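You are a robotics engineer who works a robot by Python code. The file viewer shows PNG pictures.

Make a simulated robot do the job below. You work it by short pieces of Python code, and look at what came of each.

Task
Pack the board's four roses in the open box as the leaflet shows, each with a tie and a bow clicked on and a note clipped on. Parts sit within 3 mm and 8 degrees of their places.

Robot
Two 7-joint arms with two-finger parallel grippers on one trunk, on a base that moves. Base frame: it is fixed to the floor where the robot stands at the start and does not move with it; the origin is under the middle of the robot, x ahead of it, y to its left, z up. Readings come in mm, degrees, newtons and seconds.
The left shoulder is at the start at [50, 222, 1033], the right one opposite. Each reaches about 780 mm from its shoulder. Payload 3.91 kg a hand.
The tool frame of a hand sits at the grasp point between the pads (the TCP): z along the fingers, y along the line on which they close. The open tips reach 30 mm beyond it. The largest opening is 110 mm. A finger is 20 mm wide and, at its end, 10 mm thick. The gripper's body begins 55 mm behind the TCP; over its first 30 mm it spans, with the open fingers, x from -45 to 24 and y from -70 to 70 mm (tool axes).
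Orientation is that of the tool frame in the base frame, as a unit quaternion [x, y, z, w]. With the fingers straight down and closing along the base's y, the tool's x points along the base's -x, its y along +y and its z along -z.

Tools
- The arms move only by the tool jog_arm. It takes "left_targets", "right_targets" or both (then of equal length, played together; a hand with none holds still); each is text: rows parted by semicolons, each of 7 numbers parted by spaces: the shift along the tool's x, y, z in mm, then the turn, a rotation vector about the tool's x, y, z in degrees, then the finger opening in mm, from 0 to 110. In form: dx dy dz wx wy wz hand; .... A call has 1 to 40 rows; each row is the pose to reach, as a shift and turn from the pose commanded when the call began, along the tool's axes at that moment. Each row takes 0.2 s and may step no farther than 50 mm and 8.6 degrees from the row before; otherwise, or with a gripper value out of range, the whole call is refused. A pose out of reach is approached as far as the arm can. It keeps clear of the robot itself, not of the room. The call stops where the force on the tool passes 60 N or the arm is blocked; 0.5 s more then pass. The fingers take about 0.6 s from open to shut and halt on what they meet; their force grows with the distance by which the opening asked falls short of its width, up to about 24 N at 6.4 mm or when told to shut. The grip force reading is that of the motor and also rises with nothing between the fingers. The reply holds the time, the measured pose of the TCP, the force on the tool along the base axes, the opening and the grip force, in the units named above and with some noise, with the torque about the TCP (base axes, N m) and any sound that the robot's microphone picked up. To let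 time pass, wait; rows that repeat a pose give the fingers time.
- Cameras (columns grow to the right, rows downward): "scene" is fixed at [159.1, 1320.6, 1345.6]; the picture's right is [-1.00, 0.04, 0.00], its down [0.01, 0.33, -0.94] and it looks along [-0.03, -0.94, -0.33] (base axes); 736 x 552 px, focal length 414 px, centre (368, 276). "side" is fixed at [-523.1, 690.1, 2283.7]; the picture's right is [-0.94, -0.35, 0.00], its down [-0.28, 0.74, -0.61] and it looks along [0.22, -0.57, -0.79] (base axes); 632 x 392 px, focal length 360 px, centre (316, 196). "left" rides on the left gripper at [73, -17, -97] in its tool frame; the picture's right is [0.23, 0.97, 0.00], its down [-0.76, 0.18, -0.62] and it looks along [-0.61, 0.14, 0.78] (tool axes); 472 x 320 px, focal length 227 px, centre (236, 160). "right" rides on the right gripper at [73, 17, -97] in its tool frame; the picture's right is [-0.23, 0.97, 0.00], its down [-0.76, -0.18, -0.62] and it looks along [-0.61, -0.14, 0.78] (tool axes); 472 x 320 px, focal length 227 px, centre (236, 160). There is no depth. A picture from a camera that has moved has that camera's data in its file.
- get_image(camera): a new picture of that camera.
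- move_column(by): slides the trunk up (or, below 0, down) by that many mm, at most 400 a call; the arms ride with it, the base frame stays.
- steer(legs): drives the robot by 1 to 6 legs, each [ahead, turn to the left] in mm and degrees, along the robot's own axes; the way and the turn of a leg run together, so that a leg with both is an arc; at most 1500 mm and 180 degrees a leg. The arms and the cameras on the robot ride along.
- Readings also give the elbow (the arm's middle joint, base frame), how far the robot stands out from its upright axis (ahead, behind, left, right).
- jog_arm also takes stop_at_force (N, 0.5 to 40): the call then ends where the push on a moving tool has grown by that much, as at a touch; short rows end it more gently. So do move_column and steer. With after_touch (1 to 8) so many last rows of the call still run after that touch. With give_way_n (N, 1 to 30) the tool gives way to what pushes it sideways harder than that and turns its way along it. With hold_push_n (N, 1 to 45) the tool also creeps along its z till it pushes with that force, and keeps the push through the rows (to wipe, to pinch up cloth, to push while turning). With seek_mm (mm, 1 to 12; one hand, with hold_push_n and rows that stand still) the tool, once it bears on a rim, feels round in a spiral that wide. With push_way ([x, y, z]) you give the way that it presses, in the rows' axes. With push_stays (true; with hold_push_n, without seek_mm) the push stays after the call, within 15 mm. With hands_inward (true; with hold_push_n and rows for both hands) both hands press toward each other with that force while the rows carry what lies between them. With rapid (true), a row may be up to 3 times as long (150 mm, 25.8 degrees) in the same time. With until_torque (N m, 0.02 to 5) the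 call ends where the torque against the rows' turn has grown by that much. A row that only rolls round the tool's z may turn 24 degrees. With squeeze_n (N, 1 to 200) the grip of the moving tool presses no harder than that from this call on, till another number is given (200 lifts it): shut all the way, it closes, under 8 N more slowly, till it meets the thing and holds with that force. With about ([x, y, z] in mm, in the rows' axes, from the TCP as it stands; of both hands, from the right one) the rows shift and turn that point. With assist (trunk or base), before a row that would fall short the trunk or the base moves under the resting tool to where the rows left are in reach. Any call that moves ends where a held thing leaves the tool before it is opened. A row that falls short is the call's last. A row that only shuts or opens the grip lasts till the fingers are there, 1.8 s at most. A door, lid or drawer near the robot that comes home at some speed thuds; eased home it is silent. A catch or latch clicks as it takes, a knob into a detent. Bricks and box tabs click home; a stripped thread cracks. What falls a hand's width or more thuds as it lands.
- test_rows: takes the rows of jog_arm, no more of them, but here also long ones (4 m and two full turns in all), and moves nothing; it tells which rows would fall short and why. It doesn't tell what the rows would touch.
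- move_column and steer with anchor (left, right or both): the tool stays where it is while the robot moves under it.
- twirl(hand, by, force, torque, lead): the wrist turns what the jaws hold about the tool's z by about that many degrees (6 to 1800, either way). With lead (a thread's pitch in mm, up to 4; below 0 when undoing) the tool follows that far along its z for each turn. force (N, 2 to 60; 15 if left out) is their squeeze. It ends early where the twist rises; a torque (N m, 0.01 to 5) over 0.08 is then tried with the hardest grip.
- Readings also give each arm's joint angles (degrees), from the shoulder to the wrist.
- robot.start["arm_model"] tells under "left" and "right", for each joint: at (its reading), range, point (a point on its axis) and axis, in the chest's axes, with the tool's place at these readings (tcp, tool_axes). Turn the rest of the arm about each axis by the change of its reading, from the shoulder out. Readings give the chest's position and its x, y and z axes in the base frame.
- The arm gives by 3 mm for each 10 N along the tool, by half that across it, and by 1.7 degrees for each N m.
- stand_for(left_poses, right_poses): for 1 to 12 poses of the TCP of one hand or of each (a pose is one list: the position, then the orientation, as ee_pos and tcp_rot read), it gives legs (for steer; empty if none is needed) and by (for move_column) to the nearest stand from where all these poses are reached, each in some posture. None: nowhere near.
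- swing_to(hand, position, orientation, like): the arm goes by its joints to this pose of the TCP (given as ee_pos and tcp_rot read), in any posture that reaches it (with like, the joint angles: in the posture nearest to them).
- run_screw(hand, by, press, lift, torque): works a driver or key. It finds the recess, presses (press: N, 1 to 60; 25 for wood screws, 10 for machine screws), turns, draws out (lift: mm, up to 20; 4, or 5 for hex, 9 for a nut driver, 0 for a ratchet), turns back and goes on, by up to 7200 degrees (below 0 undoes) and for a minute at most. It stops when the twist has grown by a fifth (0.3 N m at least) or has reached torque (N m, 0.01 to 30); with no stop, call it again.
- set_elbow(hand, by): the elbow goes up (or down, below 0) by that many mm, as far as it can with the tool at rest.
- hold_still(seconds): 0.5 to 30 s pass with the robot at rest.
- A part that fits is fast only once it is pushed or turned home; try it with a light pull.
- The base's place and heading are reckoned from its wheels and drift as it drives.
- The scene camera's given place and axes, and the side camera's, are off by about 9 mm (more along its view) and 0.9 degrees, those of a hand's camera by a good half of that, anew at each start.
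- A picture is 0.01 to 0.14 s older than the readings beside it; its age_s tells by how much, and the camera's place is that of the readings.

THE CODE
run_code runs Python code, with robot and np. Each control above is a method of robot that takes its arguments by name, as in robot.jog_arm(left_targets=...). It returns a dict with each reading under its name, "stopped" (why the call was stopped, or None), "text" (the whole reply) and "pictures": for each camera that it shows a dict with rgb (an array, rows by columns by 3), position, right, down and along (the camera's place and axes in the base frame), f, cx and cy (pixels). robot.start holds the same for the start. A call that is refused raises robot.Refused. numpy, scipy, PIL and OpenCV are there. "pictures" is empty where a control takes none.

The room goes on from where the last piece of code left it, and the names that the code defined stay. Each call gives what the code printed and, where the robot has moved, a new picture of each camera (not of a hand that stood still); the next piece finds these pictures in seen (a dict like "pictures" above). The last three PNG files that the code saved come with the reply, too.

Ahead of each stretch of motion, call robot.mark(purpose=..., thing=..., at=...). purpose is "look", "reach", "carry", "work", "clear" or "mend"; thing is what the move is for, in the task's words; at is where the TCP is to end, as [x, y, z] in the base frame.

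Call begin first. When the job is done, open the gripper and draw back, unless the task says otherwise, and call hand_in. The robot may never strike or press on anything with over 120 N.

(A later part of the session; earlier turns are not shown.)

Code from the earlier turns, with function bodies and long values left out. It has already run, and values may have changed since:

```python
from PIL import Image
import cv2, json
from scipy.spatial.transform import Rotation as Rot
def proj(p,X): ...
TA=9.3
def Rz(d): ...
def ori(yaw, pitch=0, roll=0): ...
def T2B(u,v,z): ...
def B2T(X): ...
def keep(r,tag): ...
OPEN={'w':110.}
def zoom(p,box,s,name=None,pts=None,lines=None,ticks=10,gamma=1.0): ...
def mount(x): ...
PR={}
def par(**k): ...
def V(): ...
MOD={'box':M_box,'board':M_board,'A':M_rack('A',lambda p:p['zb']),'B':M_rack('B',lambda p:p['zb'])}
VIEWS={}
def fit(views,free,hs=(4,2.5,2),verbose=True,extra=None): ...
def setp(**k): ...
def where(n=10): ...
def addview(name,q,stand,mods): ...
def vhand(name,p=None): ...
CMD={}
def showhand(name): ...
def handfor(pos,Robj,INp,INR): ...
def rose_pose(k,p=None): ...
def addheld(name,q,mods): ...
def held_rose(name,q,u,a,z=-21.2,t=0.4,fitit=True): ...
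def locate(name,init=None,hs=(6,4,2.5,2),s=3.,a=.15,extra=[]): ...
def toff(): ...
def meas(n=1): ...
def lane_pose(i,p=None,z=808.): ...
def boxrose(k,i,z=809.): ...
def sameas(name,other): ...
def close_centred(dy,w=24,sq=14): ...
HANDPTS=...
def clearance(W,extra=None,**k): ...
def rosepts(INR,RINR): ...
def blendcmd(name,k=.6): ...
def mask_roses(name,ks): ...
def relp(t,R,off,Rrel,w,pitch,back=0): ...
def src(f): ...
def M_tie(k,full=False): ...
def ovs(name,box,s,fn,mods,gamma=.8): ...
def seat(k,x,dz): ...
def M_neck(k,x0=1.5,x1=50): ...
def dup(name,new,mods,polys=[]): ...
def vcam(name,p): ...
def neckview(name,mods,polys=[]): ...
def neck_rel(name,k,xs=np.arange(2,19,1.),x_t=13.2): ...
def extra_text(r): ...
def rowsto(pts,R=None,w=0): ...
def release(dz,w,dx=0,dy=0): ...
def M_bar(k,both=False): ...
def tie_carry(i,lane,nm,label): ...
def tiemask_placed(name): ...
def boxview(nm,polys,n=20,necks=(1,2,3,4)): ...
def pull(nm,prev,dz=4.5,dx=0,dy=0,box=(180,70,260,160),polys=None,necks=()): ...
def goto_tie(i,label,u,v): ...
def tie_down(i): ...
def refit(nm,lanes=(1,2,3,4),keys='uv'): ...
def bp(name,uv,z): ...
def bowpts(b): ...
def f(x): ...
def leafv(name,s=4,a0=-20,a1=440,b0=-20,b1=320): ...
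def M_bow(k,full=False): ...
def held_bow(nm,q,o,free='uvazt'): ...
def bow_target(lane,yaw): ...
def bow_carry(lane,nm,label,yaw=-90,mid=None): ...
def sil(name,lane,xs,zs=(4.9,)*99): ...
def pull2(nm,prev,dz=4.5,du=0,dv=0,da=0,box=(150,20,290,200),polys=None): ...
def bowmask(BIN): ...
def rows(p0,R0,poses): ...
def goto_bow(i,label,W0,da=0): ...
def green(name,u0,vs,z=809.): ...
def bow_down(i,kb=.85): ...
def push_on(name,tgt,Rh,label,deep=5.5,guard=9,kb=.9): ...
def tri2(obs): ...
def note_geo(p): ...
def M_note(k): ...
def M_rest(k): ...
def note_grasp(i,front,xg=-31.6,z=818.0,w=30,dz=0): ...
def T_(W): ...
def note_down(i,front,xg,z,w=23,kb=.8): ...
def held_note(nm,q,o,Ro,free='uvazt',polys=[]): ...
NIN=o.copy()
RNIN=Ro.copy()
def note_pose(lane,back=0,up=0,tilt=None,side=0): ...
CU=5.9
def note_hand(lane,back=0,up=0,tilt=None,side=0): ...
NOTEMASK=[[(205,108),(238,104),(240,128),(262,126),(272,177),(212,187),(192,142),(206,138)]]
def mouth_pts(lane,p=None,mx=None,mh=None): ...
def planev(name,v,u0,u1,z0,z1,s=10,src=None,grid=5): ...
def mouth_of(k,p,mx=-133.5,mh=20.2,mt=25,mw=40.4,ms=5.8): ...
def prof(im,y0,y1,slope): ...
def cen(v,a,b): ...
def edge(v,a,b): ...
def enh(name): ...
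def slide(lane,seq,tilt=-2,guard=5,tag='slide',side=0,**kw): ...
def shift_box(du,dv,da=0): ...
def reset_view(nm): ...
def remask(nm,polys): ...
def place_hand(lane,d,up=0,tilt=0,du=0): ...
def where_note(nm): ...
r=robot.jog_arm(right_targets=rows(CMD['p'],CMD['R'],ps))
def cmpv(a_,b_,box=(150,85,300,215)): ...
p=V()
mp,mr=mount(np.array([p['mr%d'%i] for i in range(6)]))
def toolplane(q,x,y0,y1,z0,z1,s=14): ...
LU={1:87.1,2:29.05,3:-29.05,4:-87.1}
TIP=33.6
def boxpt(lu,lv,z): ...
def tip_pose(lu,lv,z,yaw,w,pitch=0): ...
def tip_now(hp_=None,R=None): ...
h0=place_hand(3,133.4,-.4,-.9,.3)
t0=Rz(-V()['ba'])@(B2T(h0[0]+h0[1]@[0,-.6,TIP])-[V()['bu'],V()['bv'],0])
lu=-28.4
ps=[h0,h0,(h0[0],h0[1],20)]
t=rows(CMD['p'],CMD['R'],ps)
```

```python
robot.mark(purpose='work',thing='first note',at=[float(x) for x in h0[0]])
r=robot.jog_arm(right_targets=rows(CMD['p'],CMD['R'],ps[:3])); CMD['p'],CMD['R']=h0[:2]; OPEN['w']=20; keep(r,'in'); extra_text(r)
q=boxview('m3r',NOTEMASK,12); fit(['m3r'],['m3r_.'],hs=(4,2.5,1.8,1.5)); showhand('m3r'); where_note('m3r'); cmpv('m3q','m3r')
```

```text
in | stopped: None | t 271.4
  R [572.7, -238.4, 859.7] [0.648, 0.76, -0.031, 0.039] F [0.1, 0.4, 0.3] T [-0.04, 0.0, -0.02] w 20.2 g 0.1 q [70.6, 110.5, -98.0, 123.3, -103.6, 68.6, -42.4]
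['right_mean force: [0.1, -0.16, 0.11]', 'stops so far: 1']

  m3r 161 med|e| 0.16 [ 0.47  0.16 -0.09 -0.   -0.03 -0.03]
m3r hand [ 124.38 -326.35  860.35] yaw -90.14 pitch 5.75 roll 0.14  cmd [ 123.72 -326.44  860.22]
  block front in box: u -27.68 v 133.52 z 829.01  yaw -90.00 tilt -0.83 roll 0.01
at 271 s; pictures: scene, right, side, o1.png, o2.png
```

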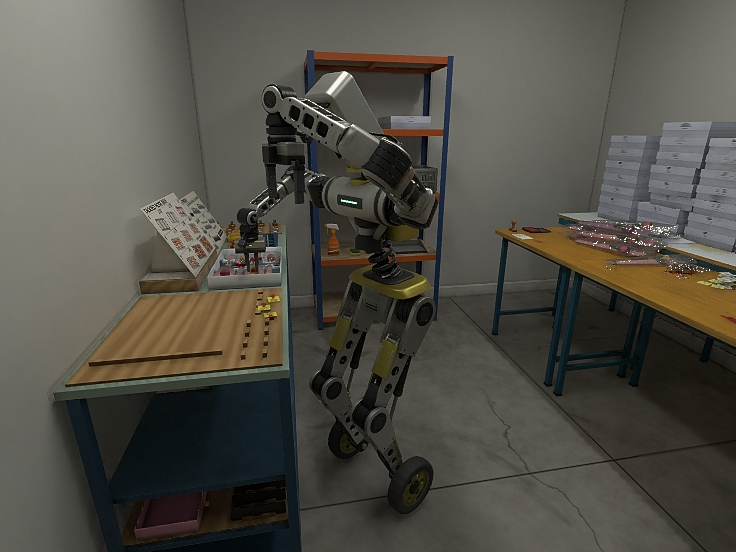

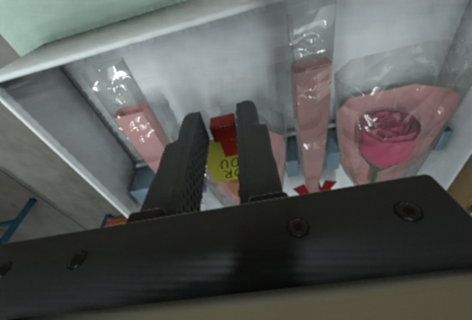

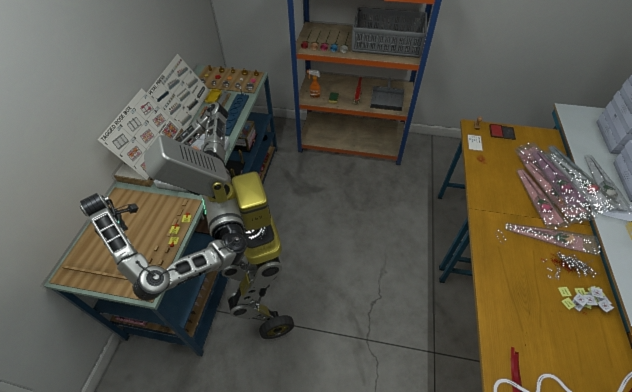

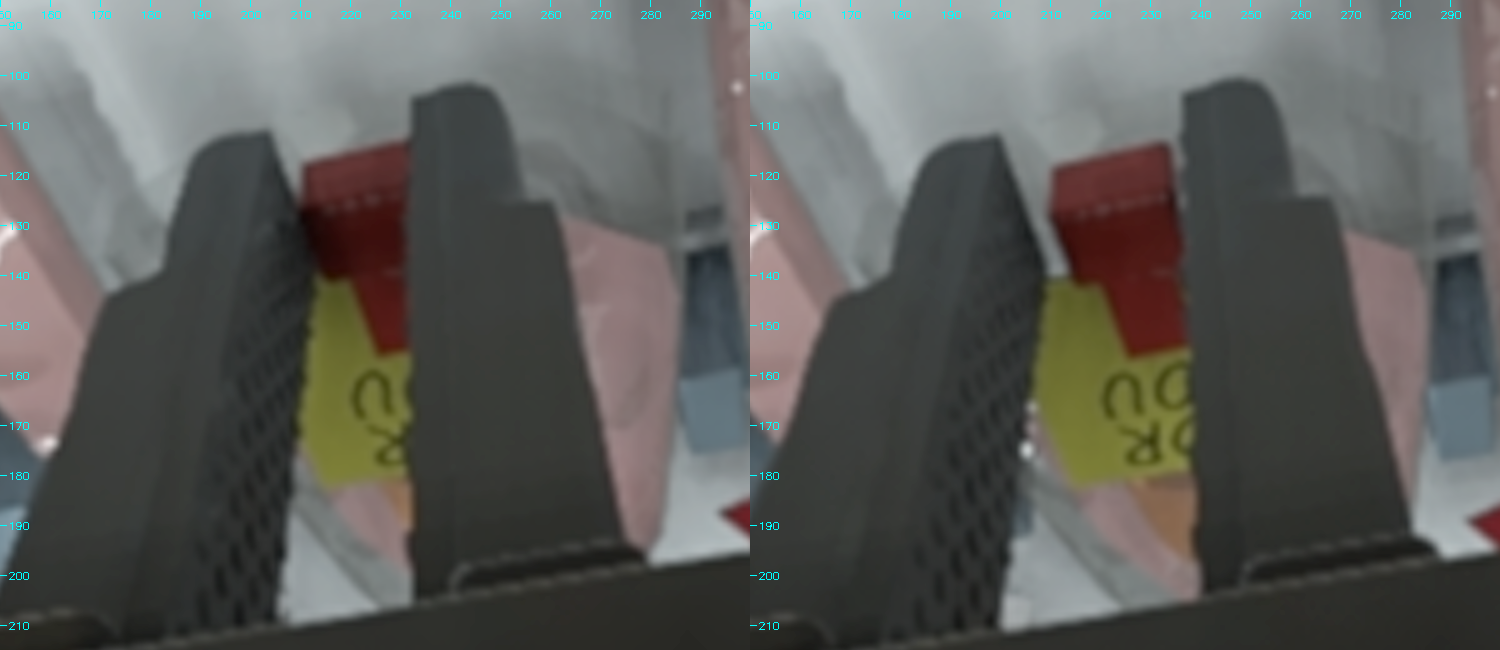

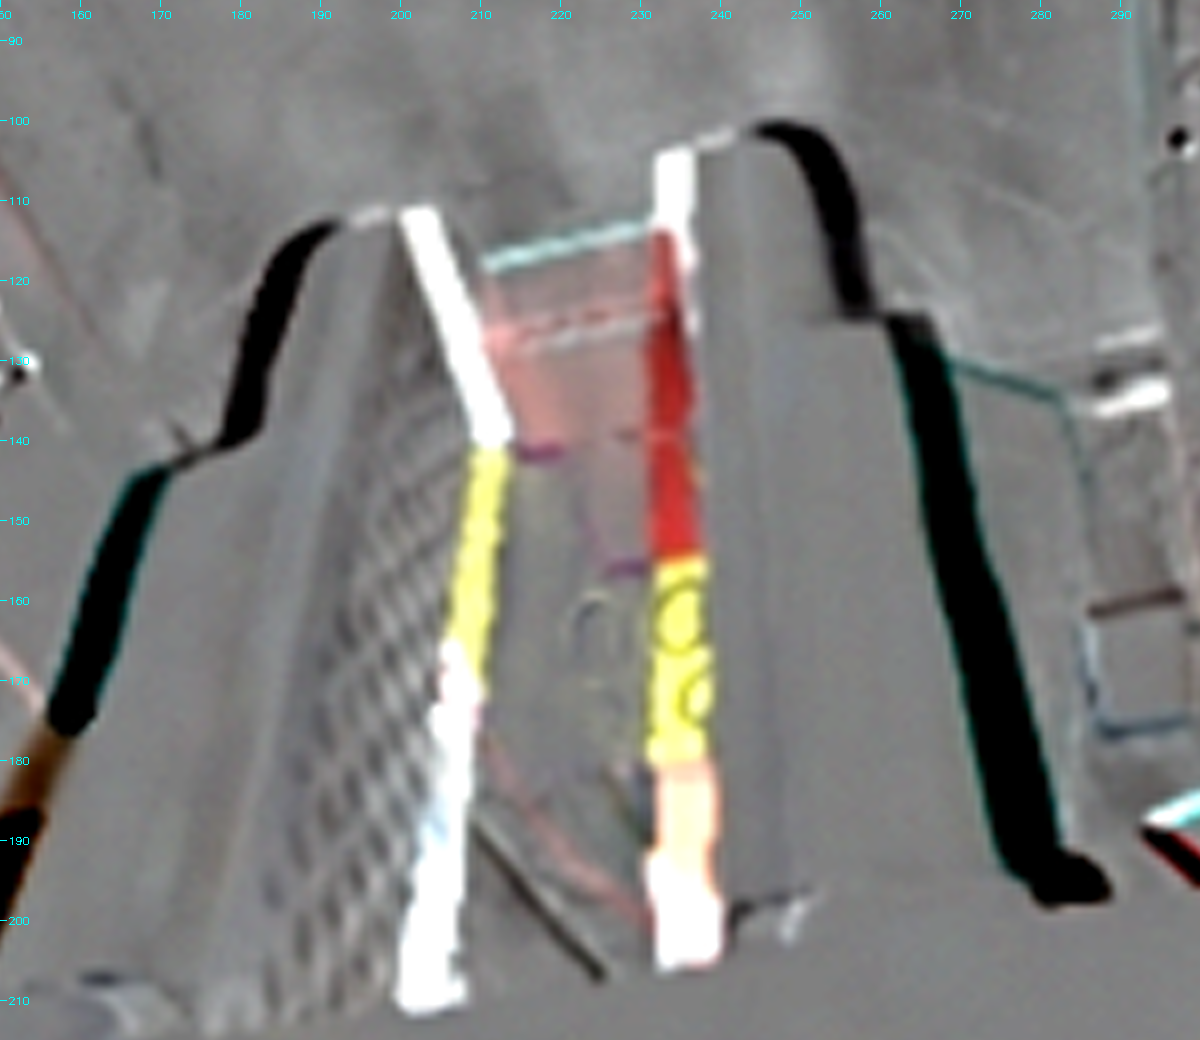

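```python
blendcmd('m3r',.5)
robot.mark(purpose='reach',thing='first note',at=[float(x) for x in ps[-1][0]])
r=robot.jog_arm(right_targets=rows(CMD['p'],CMD['R'],ps[3:]),stop_at_force=3); keep(r,'turn'); extra_text(r); where()
CMD['p'],CMD['R']=(meas() if r['stopped'] else ps[-1][:2])
q=boxview('m3t',[],30); fit(['m3t'],['m3t_.'],hs=(5,4,2.5,1.8,1.5)); print(tip_now(*showhand('m3t')))
ovs('m3t',(0,0,472,240),2.9,'o1.png',['box','J'])
zoom(q,(240,60,400,200),8,'o2.png',gamma=.8)
```

```text
turn | stopped: None | t 274.8
  R [569.6, -214.4, 855.2] [-0.081, 0.997, 0.0, 0.0] F [0.0, 0.5, -0.3] T [0.01, -0.01, 0.0] w 20.2 g 0.0 q [70.0, 108.6, -99.4, 122.6, -100.6, 62.7, -132.8]
['stops so far: 1']
   at u,v,z [ 123.06 -302.67  854.59] yaw 0.14 pitch 0.04 roll 0.05

  m3t 51 med|e| 0.17 [ 0.01 -0.31 -0.74 -0.01 -0.   -0.02]
m3t hand [ 123.02 -302.98  853.85] yaw 0.12 pitch 0.04 roll 0.04  cmd [ 123.19 -303.26  854.6 ]
[-28.54 171.81 820.25]
at 275 s; pictures: scene, right, side, o1.png, o2.png
```

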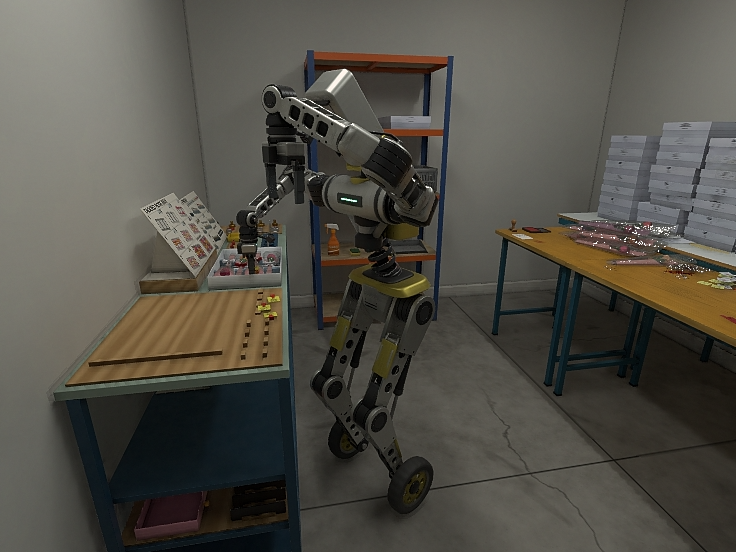

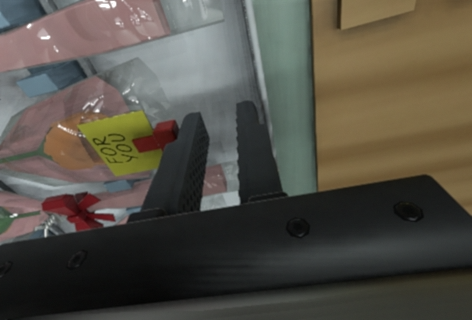

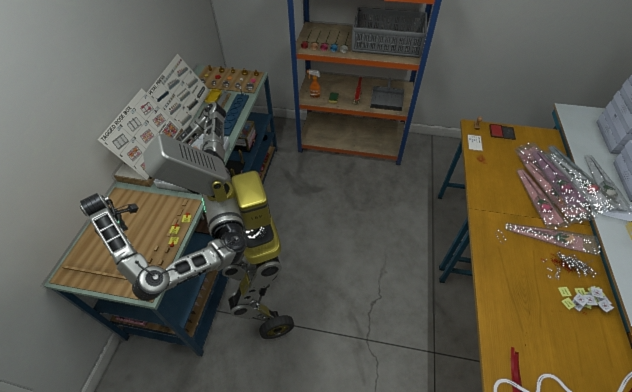

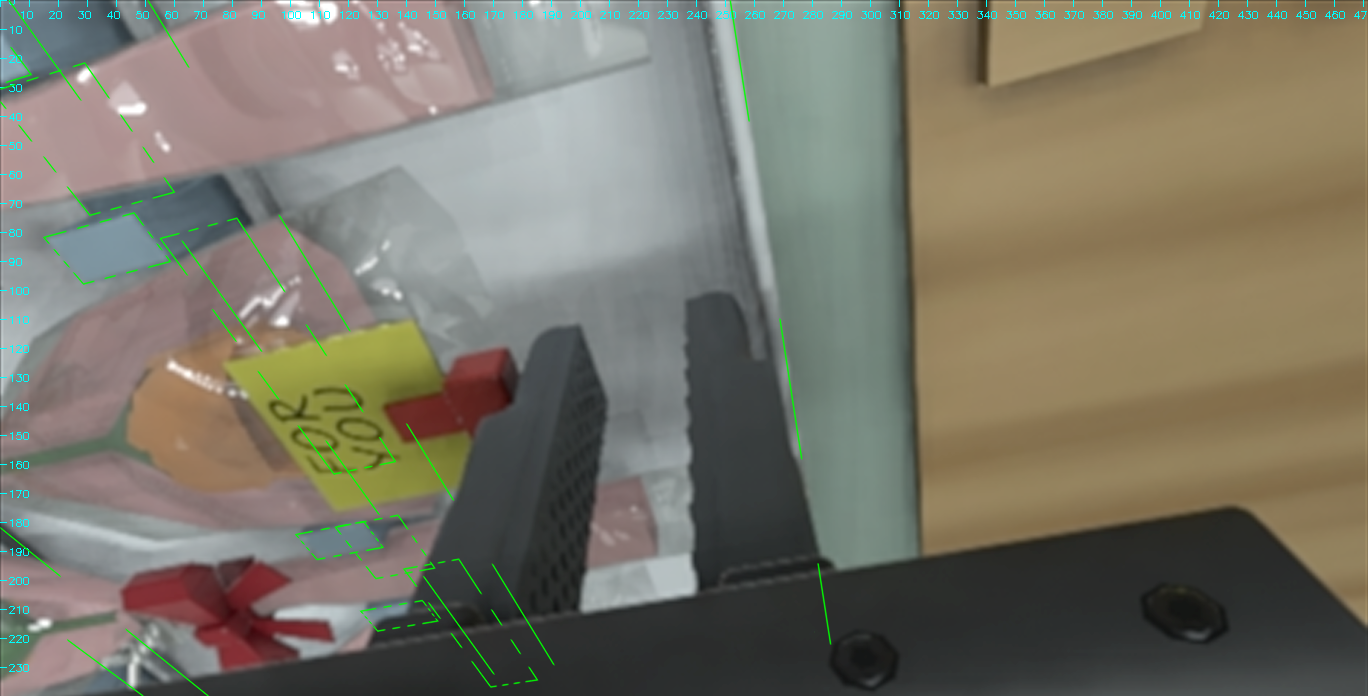

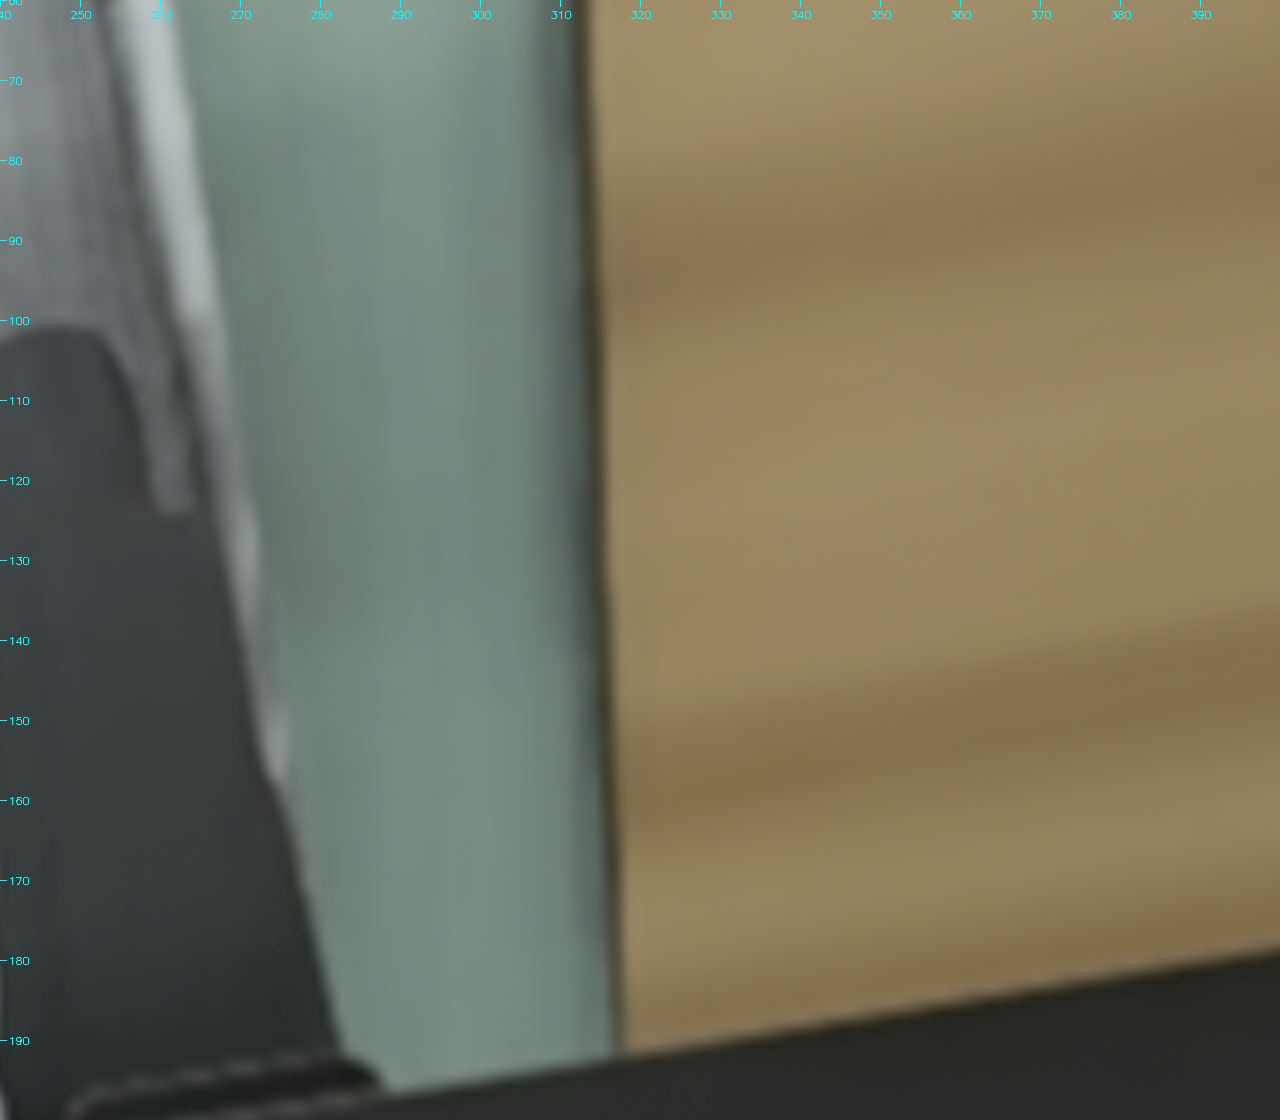

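```python
p=V()
def add_note(k,lane,d):
    sg=1 if lane in(1,3) else -1; x=boxpt(LU[lane]+.6,sg*(d-19.84),0)
    par(**{k+'u':(x[0],1.5),k+'v':(x[1],1.5),k+'a':(V()['ba']-90*sg,2),k+'z':(829.3-CU,.5),k+'t':(0,1.5),k+'r':(0,.7)}); MOD[k]=M_note(k)
def note_view(nm,k,free='uvazt'):
    n2=nm+'n'; addview(n2,VIEWS[nm]['q'],'s3',[k])
    for i in range(6): PR['%s_%d'%(n2,i)]=list(PR['%s_%d'%(nm,i)])
    fit([n2],[k+'[%s]'%free],hs=(4,2.5,1.5,1.5)); p=V(); t,R=rose_pose(k); m=t+R@[-p['nh']+p['Nx0'],0,CU]; x=Rz(-p['ba'])@(m-[p['bu'],p['bv'],0])
    print('  %s block front in box: u %.2f v %.2f z %.2f yaw %.2f'%(k,*x,p[k+'a']-p['ba'])); return x
add_note('P3',3,133.4); note_view('m3t','P3')
ovs('m3tn',(60,50,200,190),8,'o1.png',['P3'])
X=mouth_pts(3); uv=proj(vcam('m3t',V()),X); st,im=enh('m3t')
zoom(st,(60,50,200,190),8,'o2.png',pts=uv)
```

```text
P3u=123.10(0.21) P3v=-361.81(0.31) P3a=-89.53(0.26) P3z=822.89(0.38) P3t=0.72(0.39)
  m3tn 53 med|e| 0.20 [ 0.01 -0.31 -0.74 -0.01 -0.   -0.02]
  P3 block front in box: u -28.67 v 133.32 z 829.04 yaw -89.55
at 275 s; pictures: o1.png, o2.png
```

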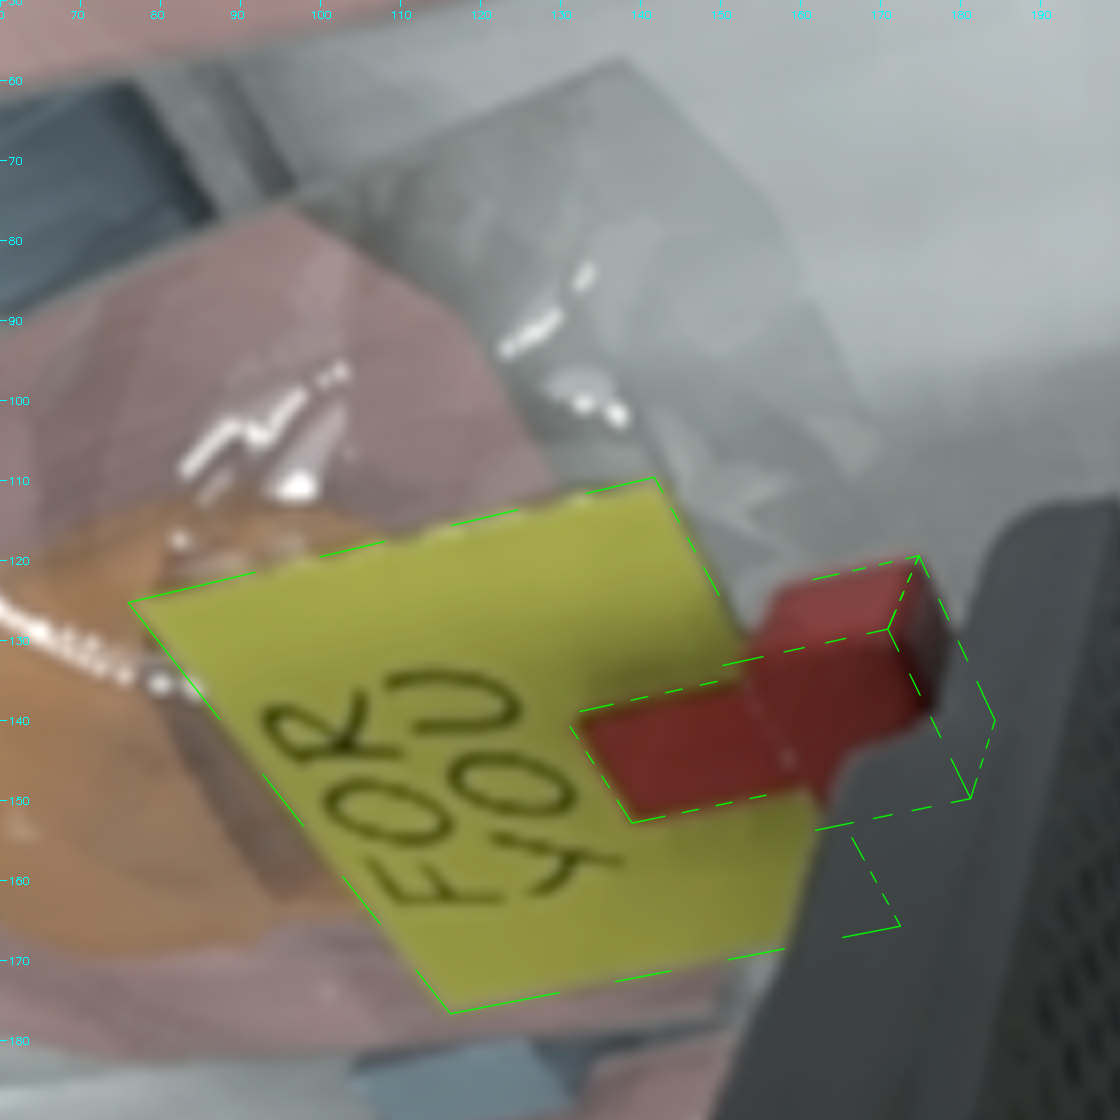

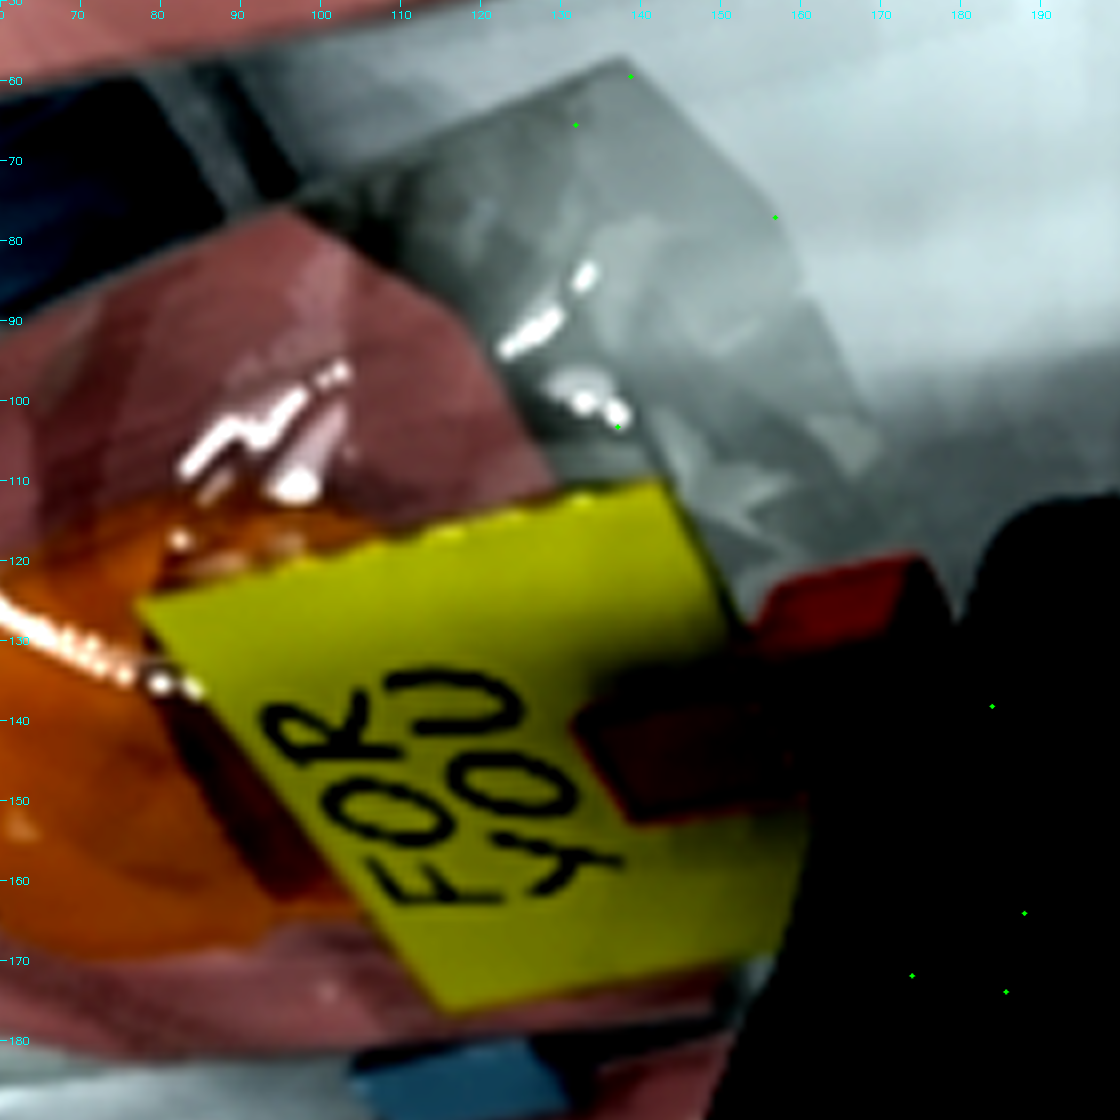

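```python
robot.mark(purpose='work',thing='first note',at=[float(x) for x in CMD['p']])
r=robot.jog_arm(right_targets='0 0 0 0 0 0 28; 0 0 0 0 0 0 34; 0 0 0 0 0 0 34',squeeze_n=10); OPEN['w']=34; keep(r,'spread'); extra_text(r)
q=boxview('m3v',[],16); fit(['m3v'],['m3v_.'],hs=(4,2.5,1.8,1.5)); print(tip_now(*showhand('m3v'))); note_view('m3v','P3'); cmpv('m3t','m3v',(60,50,310,200))
```

```text
spread | stopped: None | t 275.5
  R [569.7, -214.3, 855.2] [-0.082, 0.997, 0.0, 0.0] F [-0.2, -0.5, 0.5] T [-0.02, -0.01, 0.01] w 31.4 g 0.0 q [70.0, 108.5, -99.4, 122.6, -100.6, 62.8, -132.8]
['right_mean force: [-0.01, -0.32, 0.1]', 'stops so far: 1']

  m3v 42 med|e| 0.12 [ 0.28 -1.11 -0.71 -0.03 -0.02 -0.02]
m3v hand [ 123.23 -303.66  853.86] yaw 0.20 pitch 0.05 roll -0.00  cmd [ 123.19 -303.26  854.6 ]
[-28.33 171.1  820.26]
P3u=123.37(0.22) P3v=-362.02(0.35) P3a=-88.83(0.31) P3z=823.20(0.43) P3t=0.23(0.40)
  m3vn 43 med|e| 0.14 [ 0.28 -1.11 -0.71 -0.03 -0.02 -0.02]
  P3 block front in box: u -28.63 v 133.16 z 829.18 yaw -88.85
at 276 s; pictures: scene, right, side, o1.png, o2.png
```

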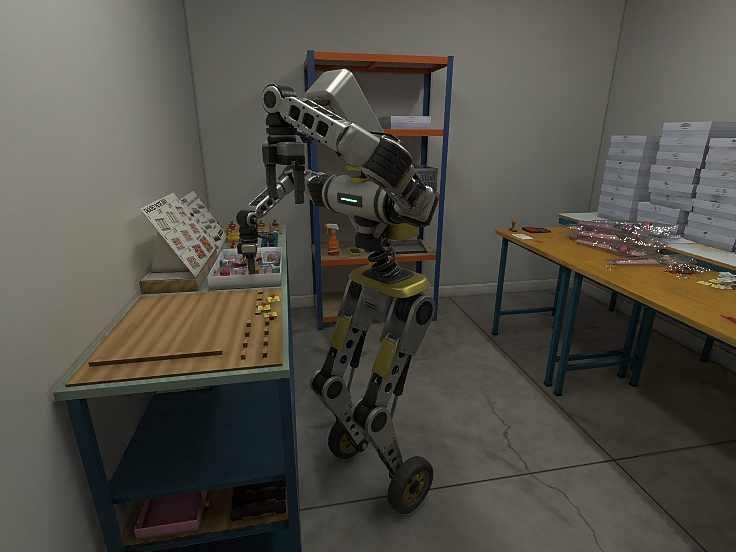

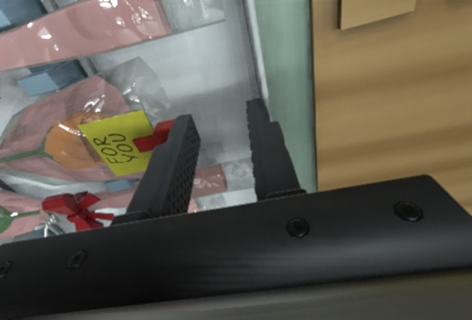

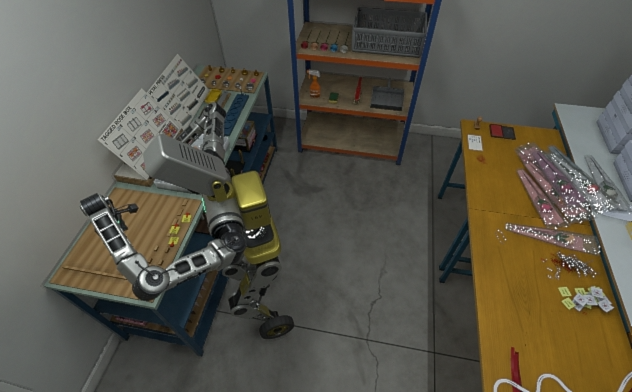

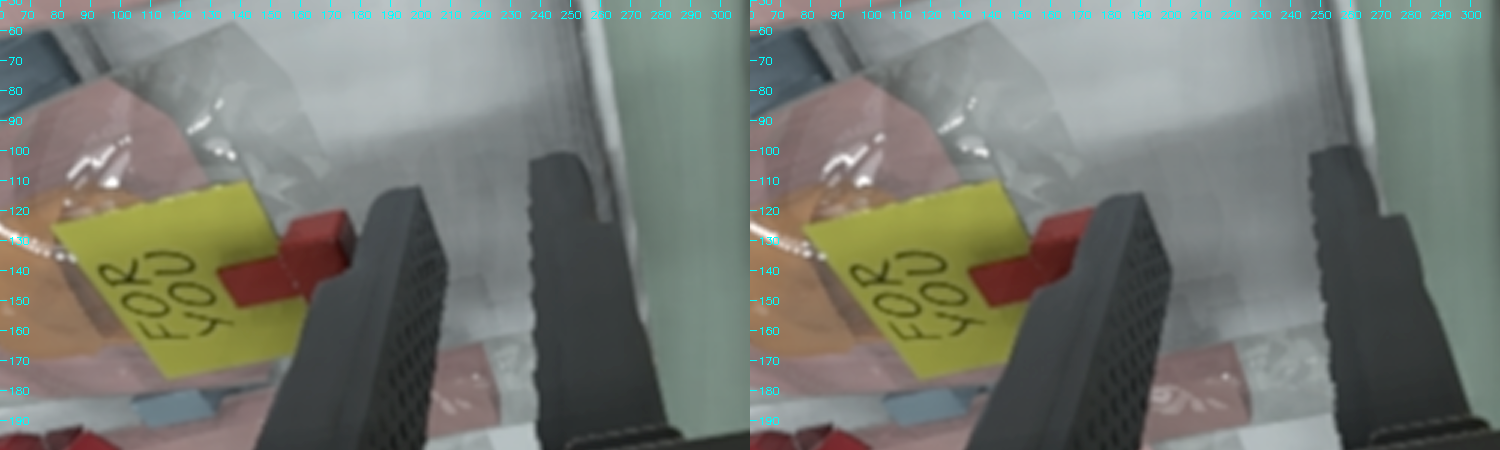

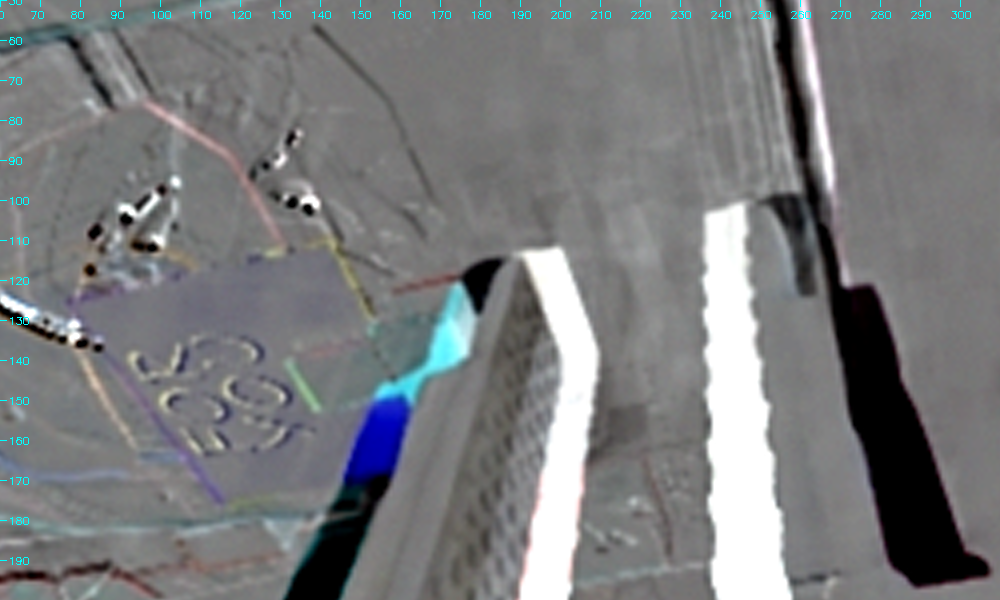

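```python
r=robot.jog_arm(right_targets='0 0 0 0 0 0 37; 0 0 0 0 0 0 37',squeeze_n=18); OPEN['w']=37; keep(r,'spread'); extra_text(r)
q=boxview('m3w',[],16); fit(['m3w'],['m3w_.'],hs=(4,2.5,1.8,1.5)); print(tip_now(*showhand('m3w'))); note_view('m3w','P3'); cmpv('m3v','m3w',(60,50,310,200))
```

```text
spread | stopped: None | t 280.9
  R [569.7, -214.4, 855.2] [-0.082, 0.997, -0.001, 0.001] F [-0.3, -0.2, 0.3] T [-0.1, -0.03, 0.0] w 32.3 g 0.0 q [70.0, 108.5, -99.4, 122.6, -100.7, 62.8, -132.7]
['right_mean force: [0.03, -0.05, 0.14]', 'stops so far: 1']

  m3w 41 med|e| 0.12 [ 0.26 -1.08 -0.73 -0.01 -0.   -0.01]
m3w hand [ 123.23 -303.72  853.85] yaw 0.21 pitch 0.08 roll -0.07  cmd [ 123.19 -303.26  854.6 ]
[-28.31 170.99 820.25]
P3u=123.60(0.22) P3v=-362.53(0.35) P3a=-88.85(0.31) P3z=823.27(0.43) P3t=-0.66(0.41)
  m3wn 44 med|e| 0.14 [ 0.26 -1.08 -0.73 -0.01 -0.   -0.01]
  P3 block front in box: u -28.40 v 132.73 z 828.94 yaw -88.87
at 281 s; pictures: scene, side, o1.png, o2.png
```

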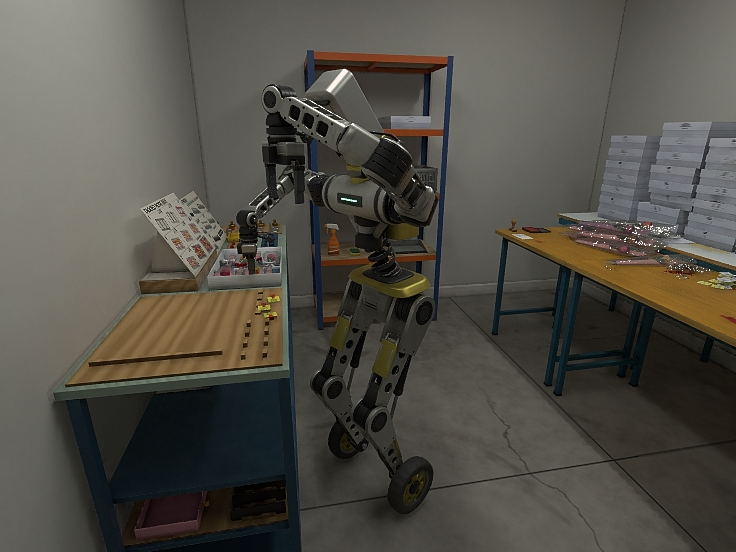

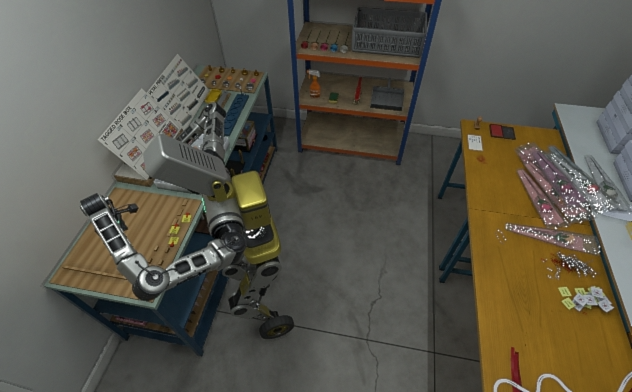

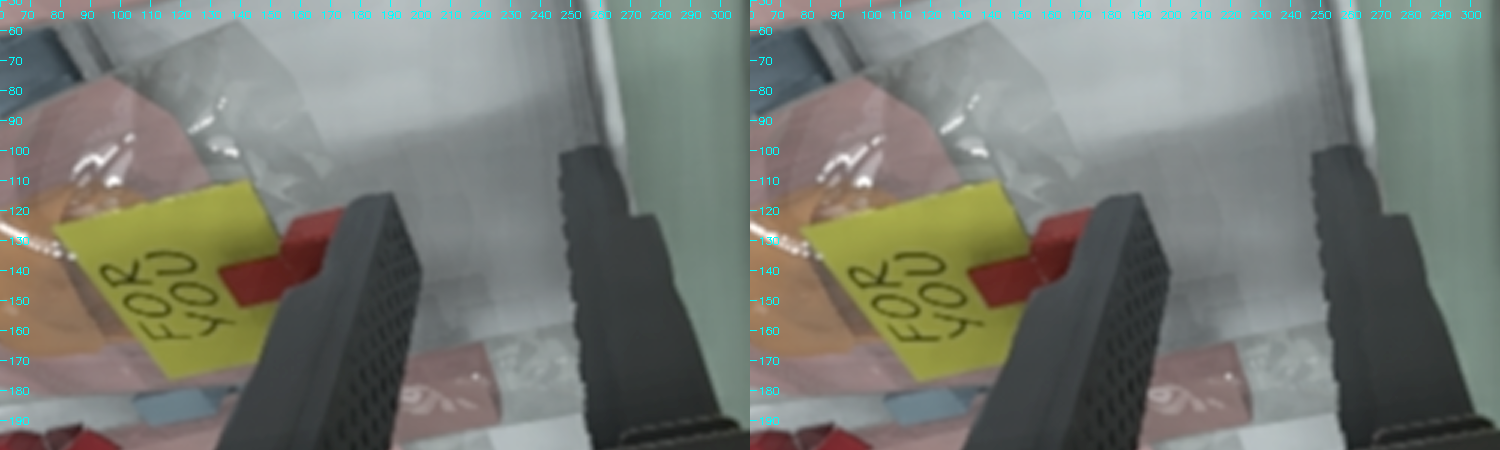

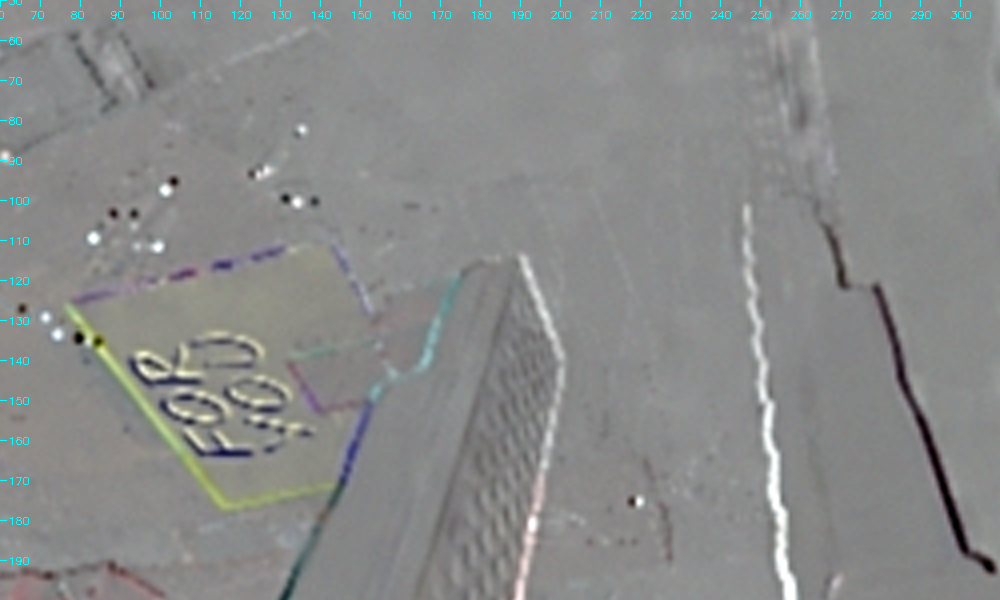

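```python
shift_box(0,.75); setp(P3v=V()['P3v']+.75)
hg=place_hand(3,132.9,-.2,0,.15); tg=Rz(-V()['ba'])@(B2T(hg[0]+hg[1]@[0,-.6,TIP])-[V()['bu'],V()['bv'],0]); print(tg)
CMD['p']=(CMD['p']+meas()[0])/2
ps=[(CMD['p'],CMD['R'],20)]+[tip_pose(-28.5,171.3,z,y,20,0) for z,y in zip(np.r_[[821]*6,821.3,822,823],np.linspace(-7.5,-71,9))]
for lv,z,yaw,pt in[(169.5,824.3,-79,.5),(165.5,825.5,-86.5,1.5),(159,826.5,-90,3),(152,tg[2],-90,4.3),(147.5,tg[2],-90,4.85)]: ps.append(tip_pose(-28.5,lv,z,yaw,20,pt))
ps.append((hg[0],hg[1],20))
robot.mark(purpose='reach',thing='first note',at=[float(x) for x in hg[0]])
r=robot.jog_arm(right_targets=rows(CMD['p'],CMD['R'],ps),stop_at_force=3); keep(r,'back'); extra_text(r); where(); OPEN['w']=20
CMD['p'],CMD['R']=(meas() if r['stopped'] else ps[-1][:2])
q=boxview('m3x',NOTEMASK,16); fit(['m3x'],['m3x_.'],hs=(4,2.5,1.8,1.5)); print(tip_now(*showhand('m3x'))); where_note('m3x'); note_view('m3x','P3'); cmpv('m3r','m3x')
```

```text
[-28.56 145.05 827.19]
back | stopped: None | t 284.9
  R [572.1, -239.5, 860.1] [0.649, 0.759, -0.029, 0.032] F [1.1, -0.3, -0.7] T [-0.03, 0.03, -0.01] w 20.1 g 0.1 q [72.3, 110.5, -100.5, 122.5, -103.5, 67.7, -43.3]
['stops so far: 1']
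   at u,v,z [ 123.38 -328.1   860.74] yaw -90.25 pitch 4.95 roll -0.16

  m3x 155 med|e| 0.12 [-0.16  0.92 -0.21 -0.02 -0.01  0.03]
m3x hand [ 123.37 -327.17  860.53] yaw -90.22 pitch 4.98 roll -0.16  cmd [ 123.57 -326.68  860.66]
[-28.94 144.53 827.06]
  block front in box: u -28.89 v 132.39 z 828.98  yaw -90.10 tilt -0.05 roll -0.28
P3u=124.44(0.19) P3v=-361.33(0.42) P3a=-89.48(0.35) P3z=823.34(0.45) P3t=1.07(0.52)
  m3xn 18 med|e| 0.19 [-0.16  0.92 -0.21 -0.02 -0.01  0.03]
  P3 block front in box: u -27.34 v 133.00 z 829.61 yaw -89.49
at 285 s; pictures: scene, right, side, o1.png, o2.png
```

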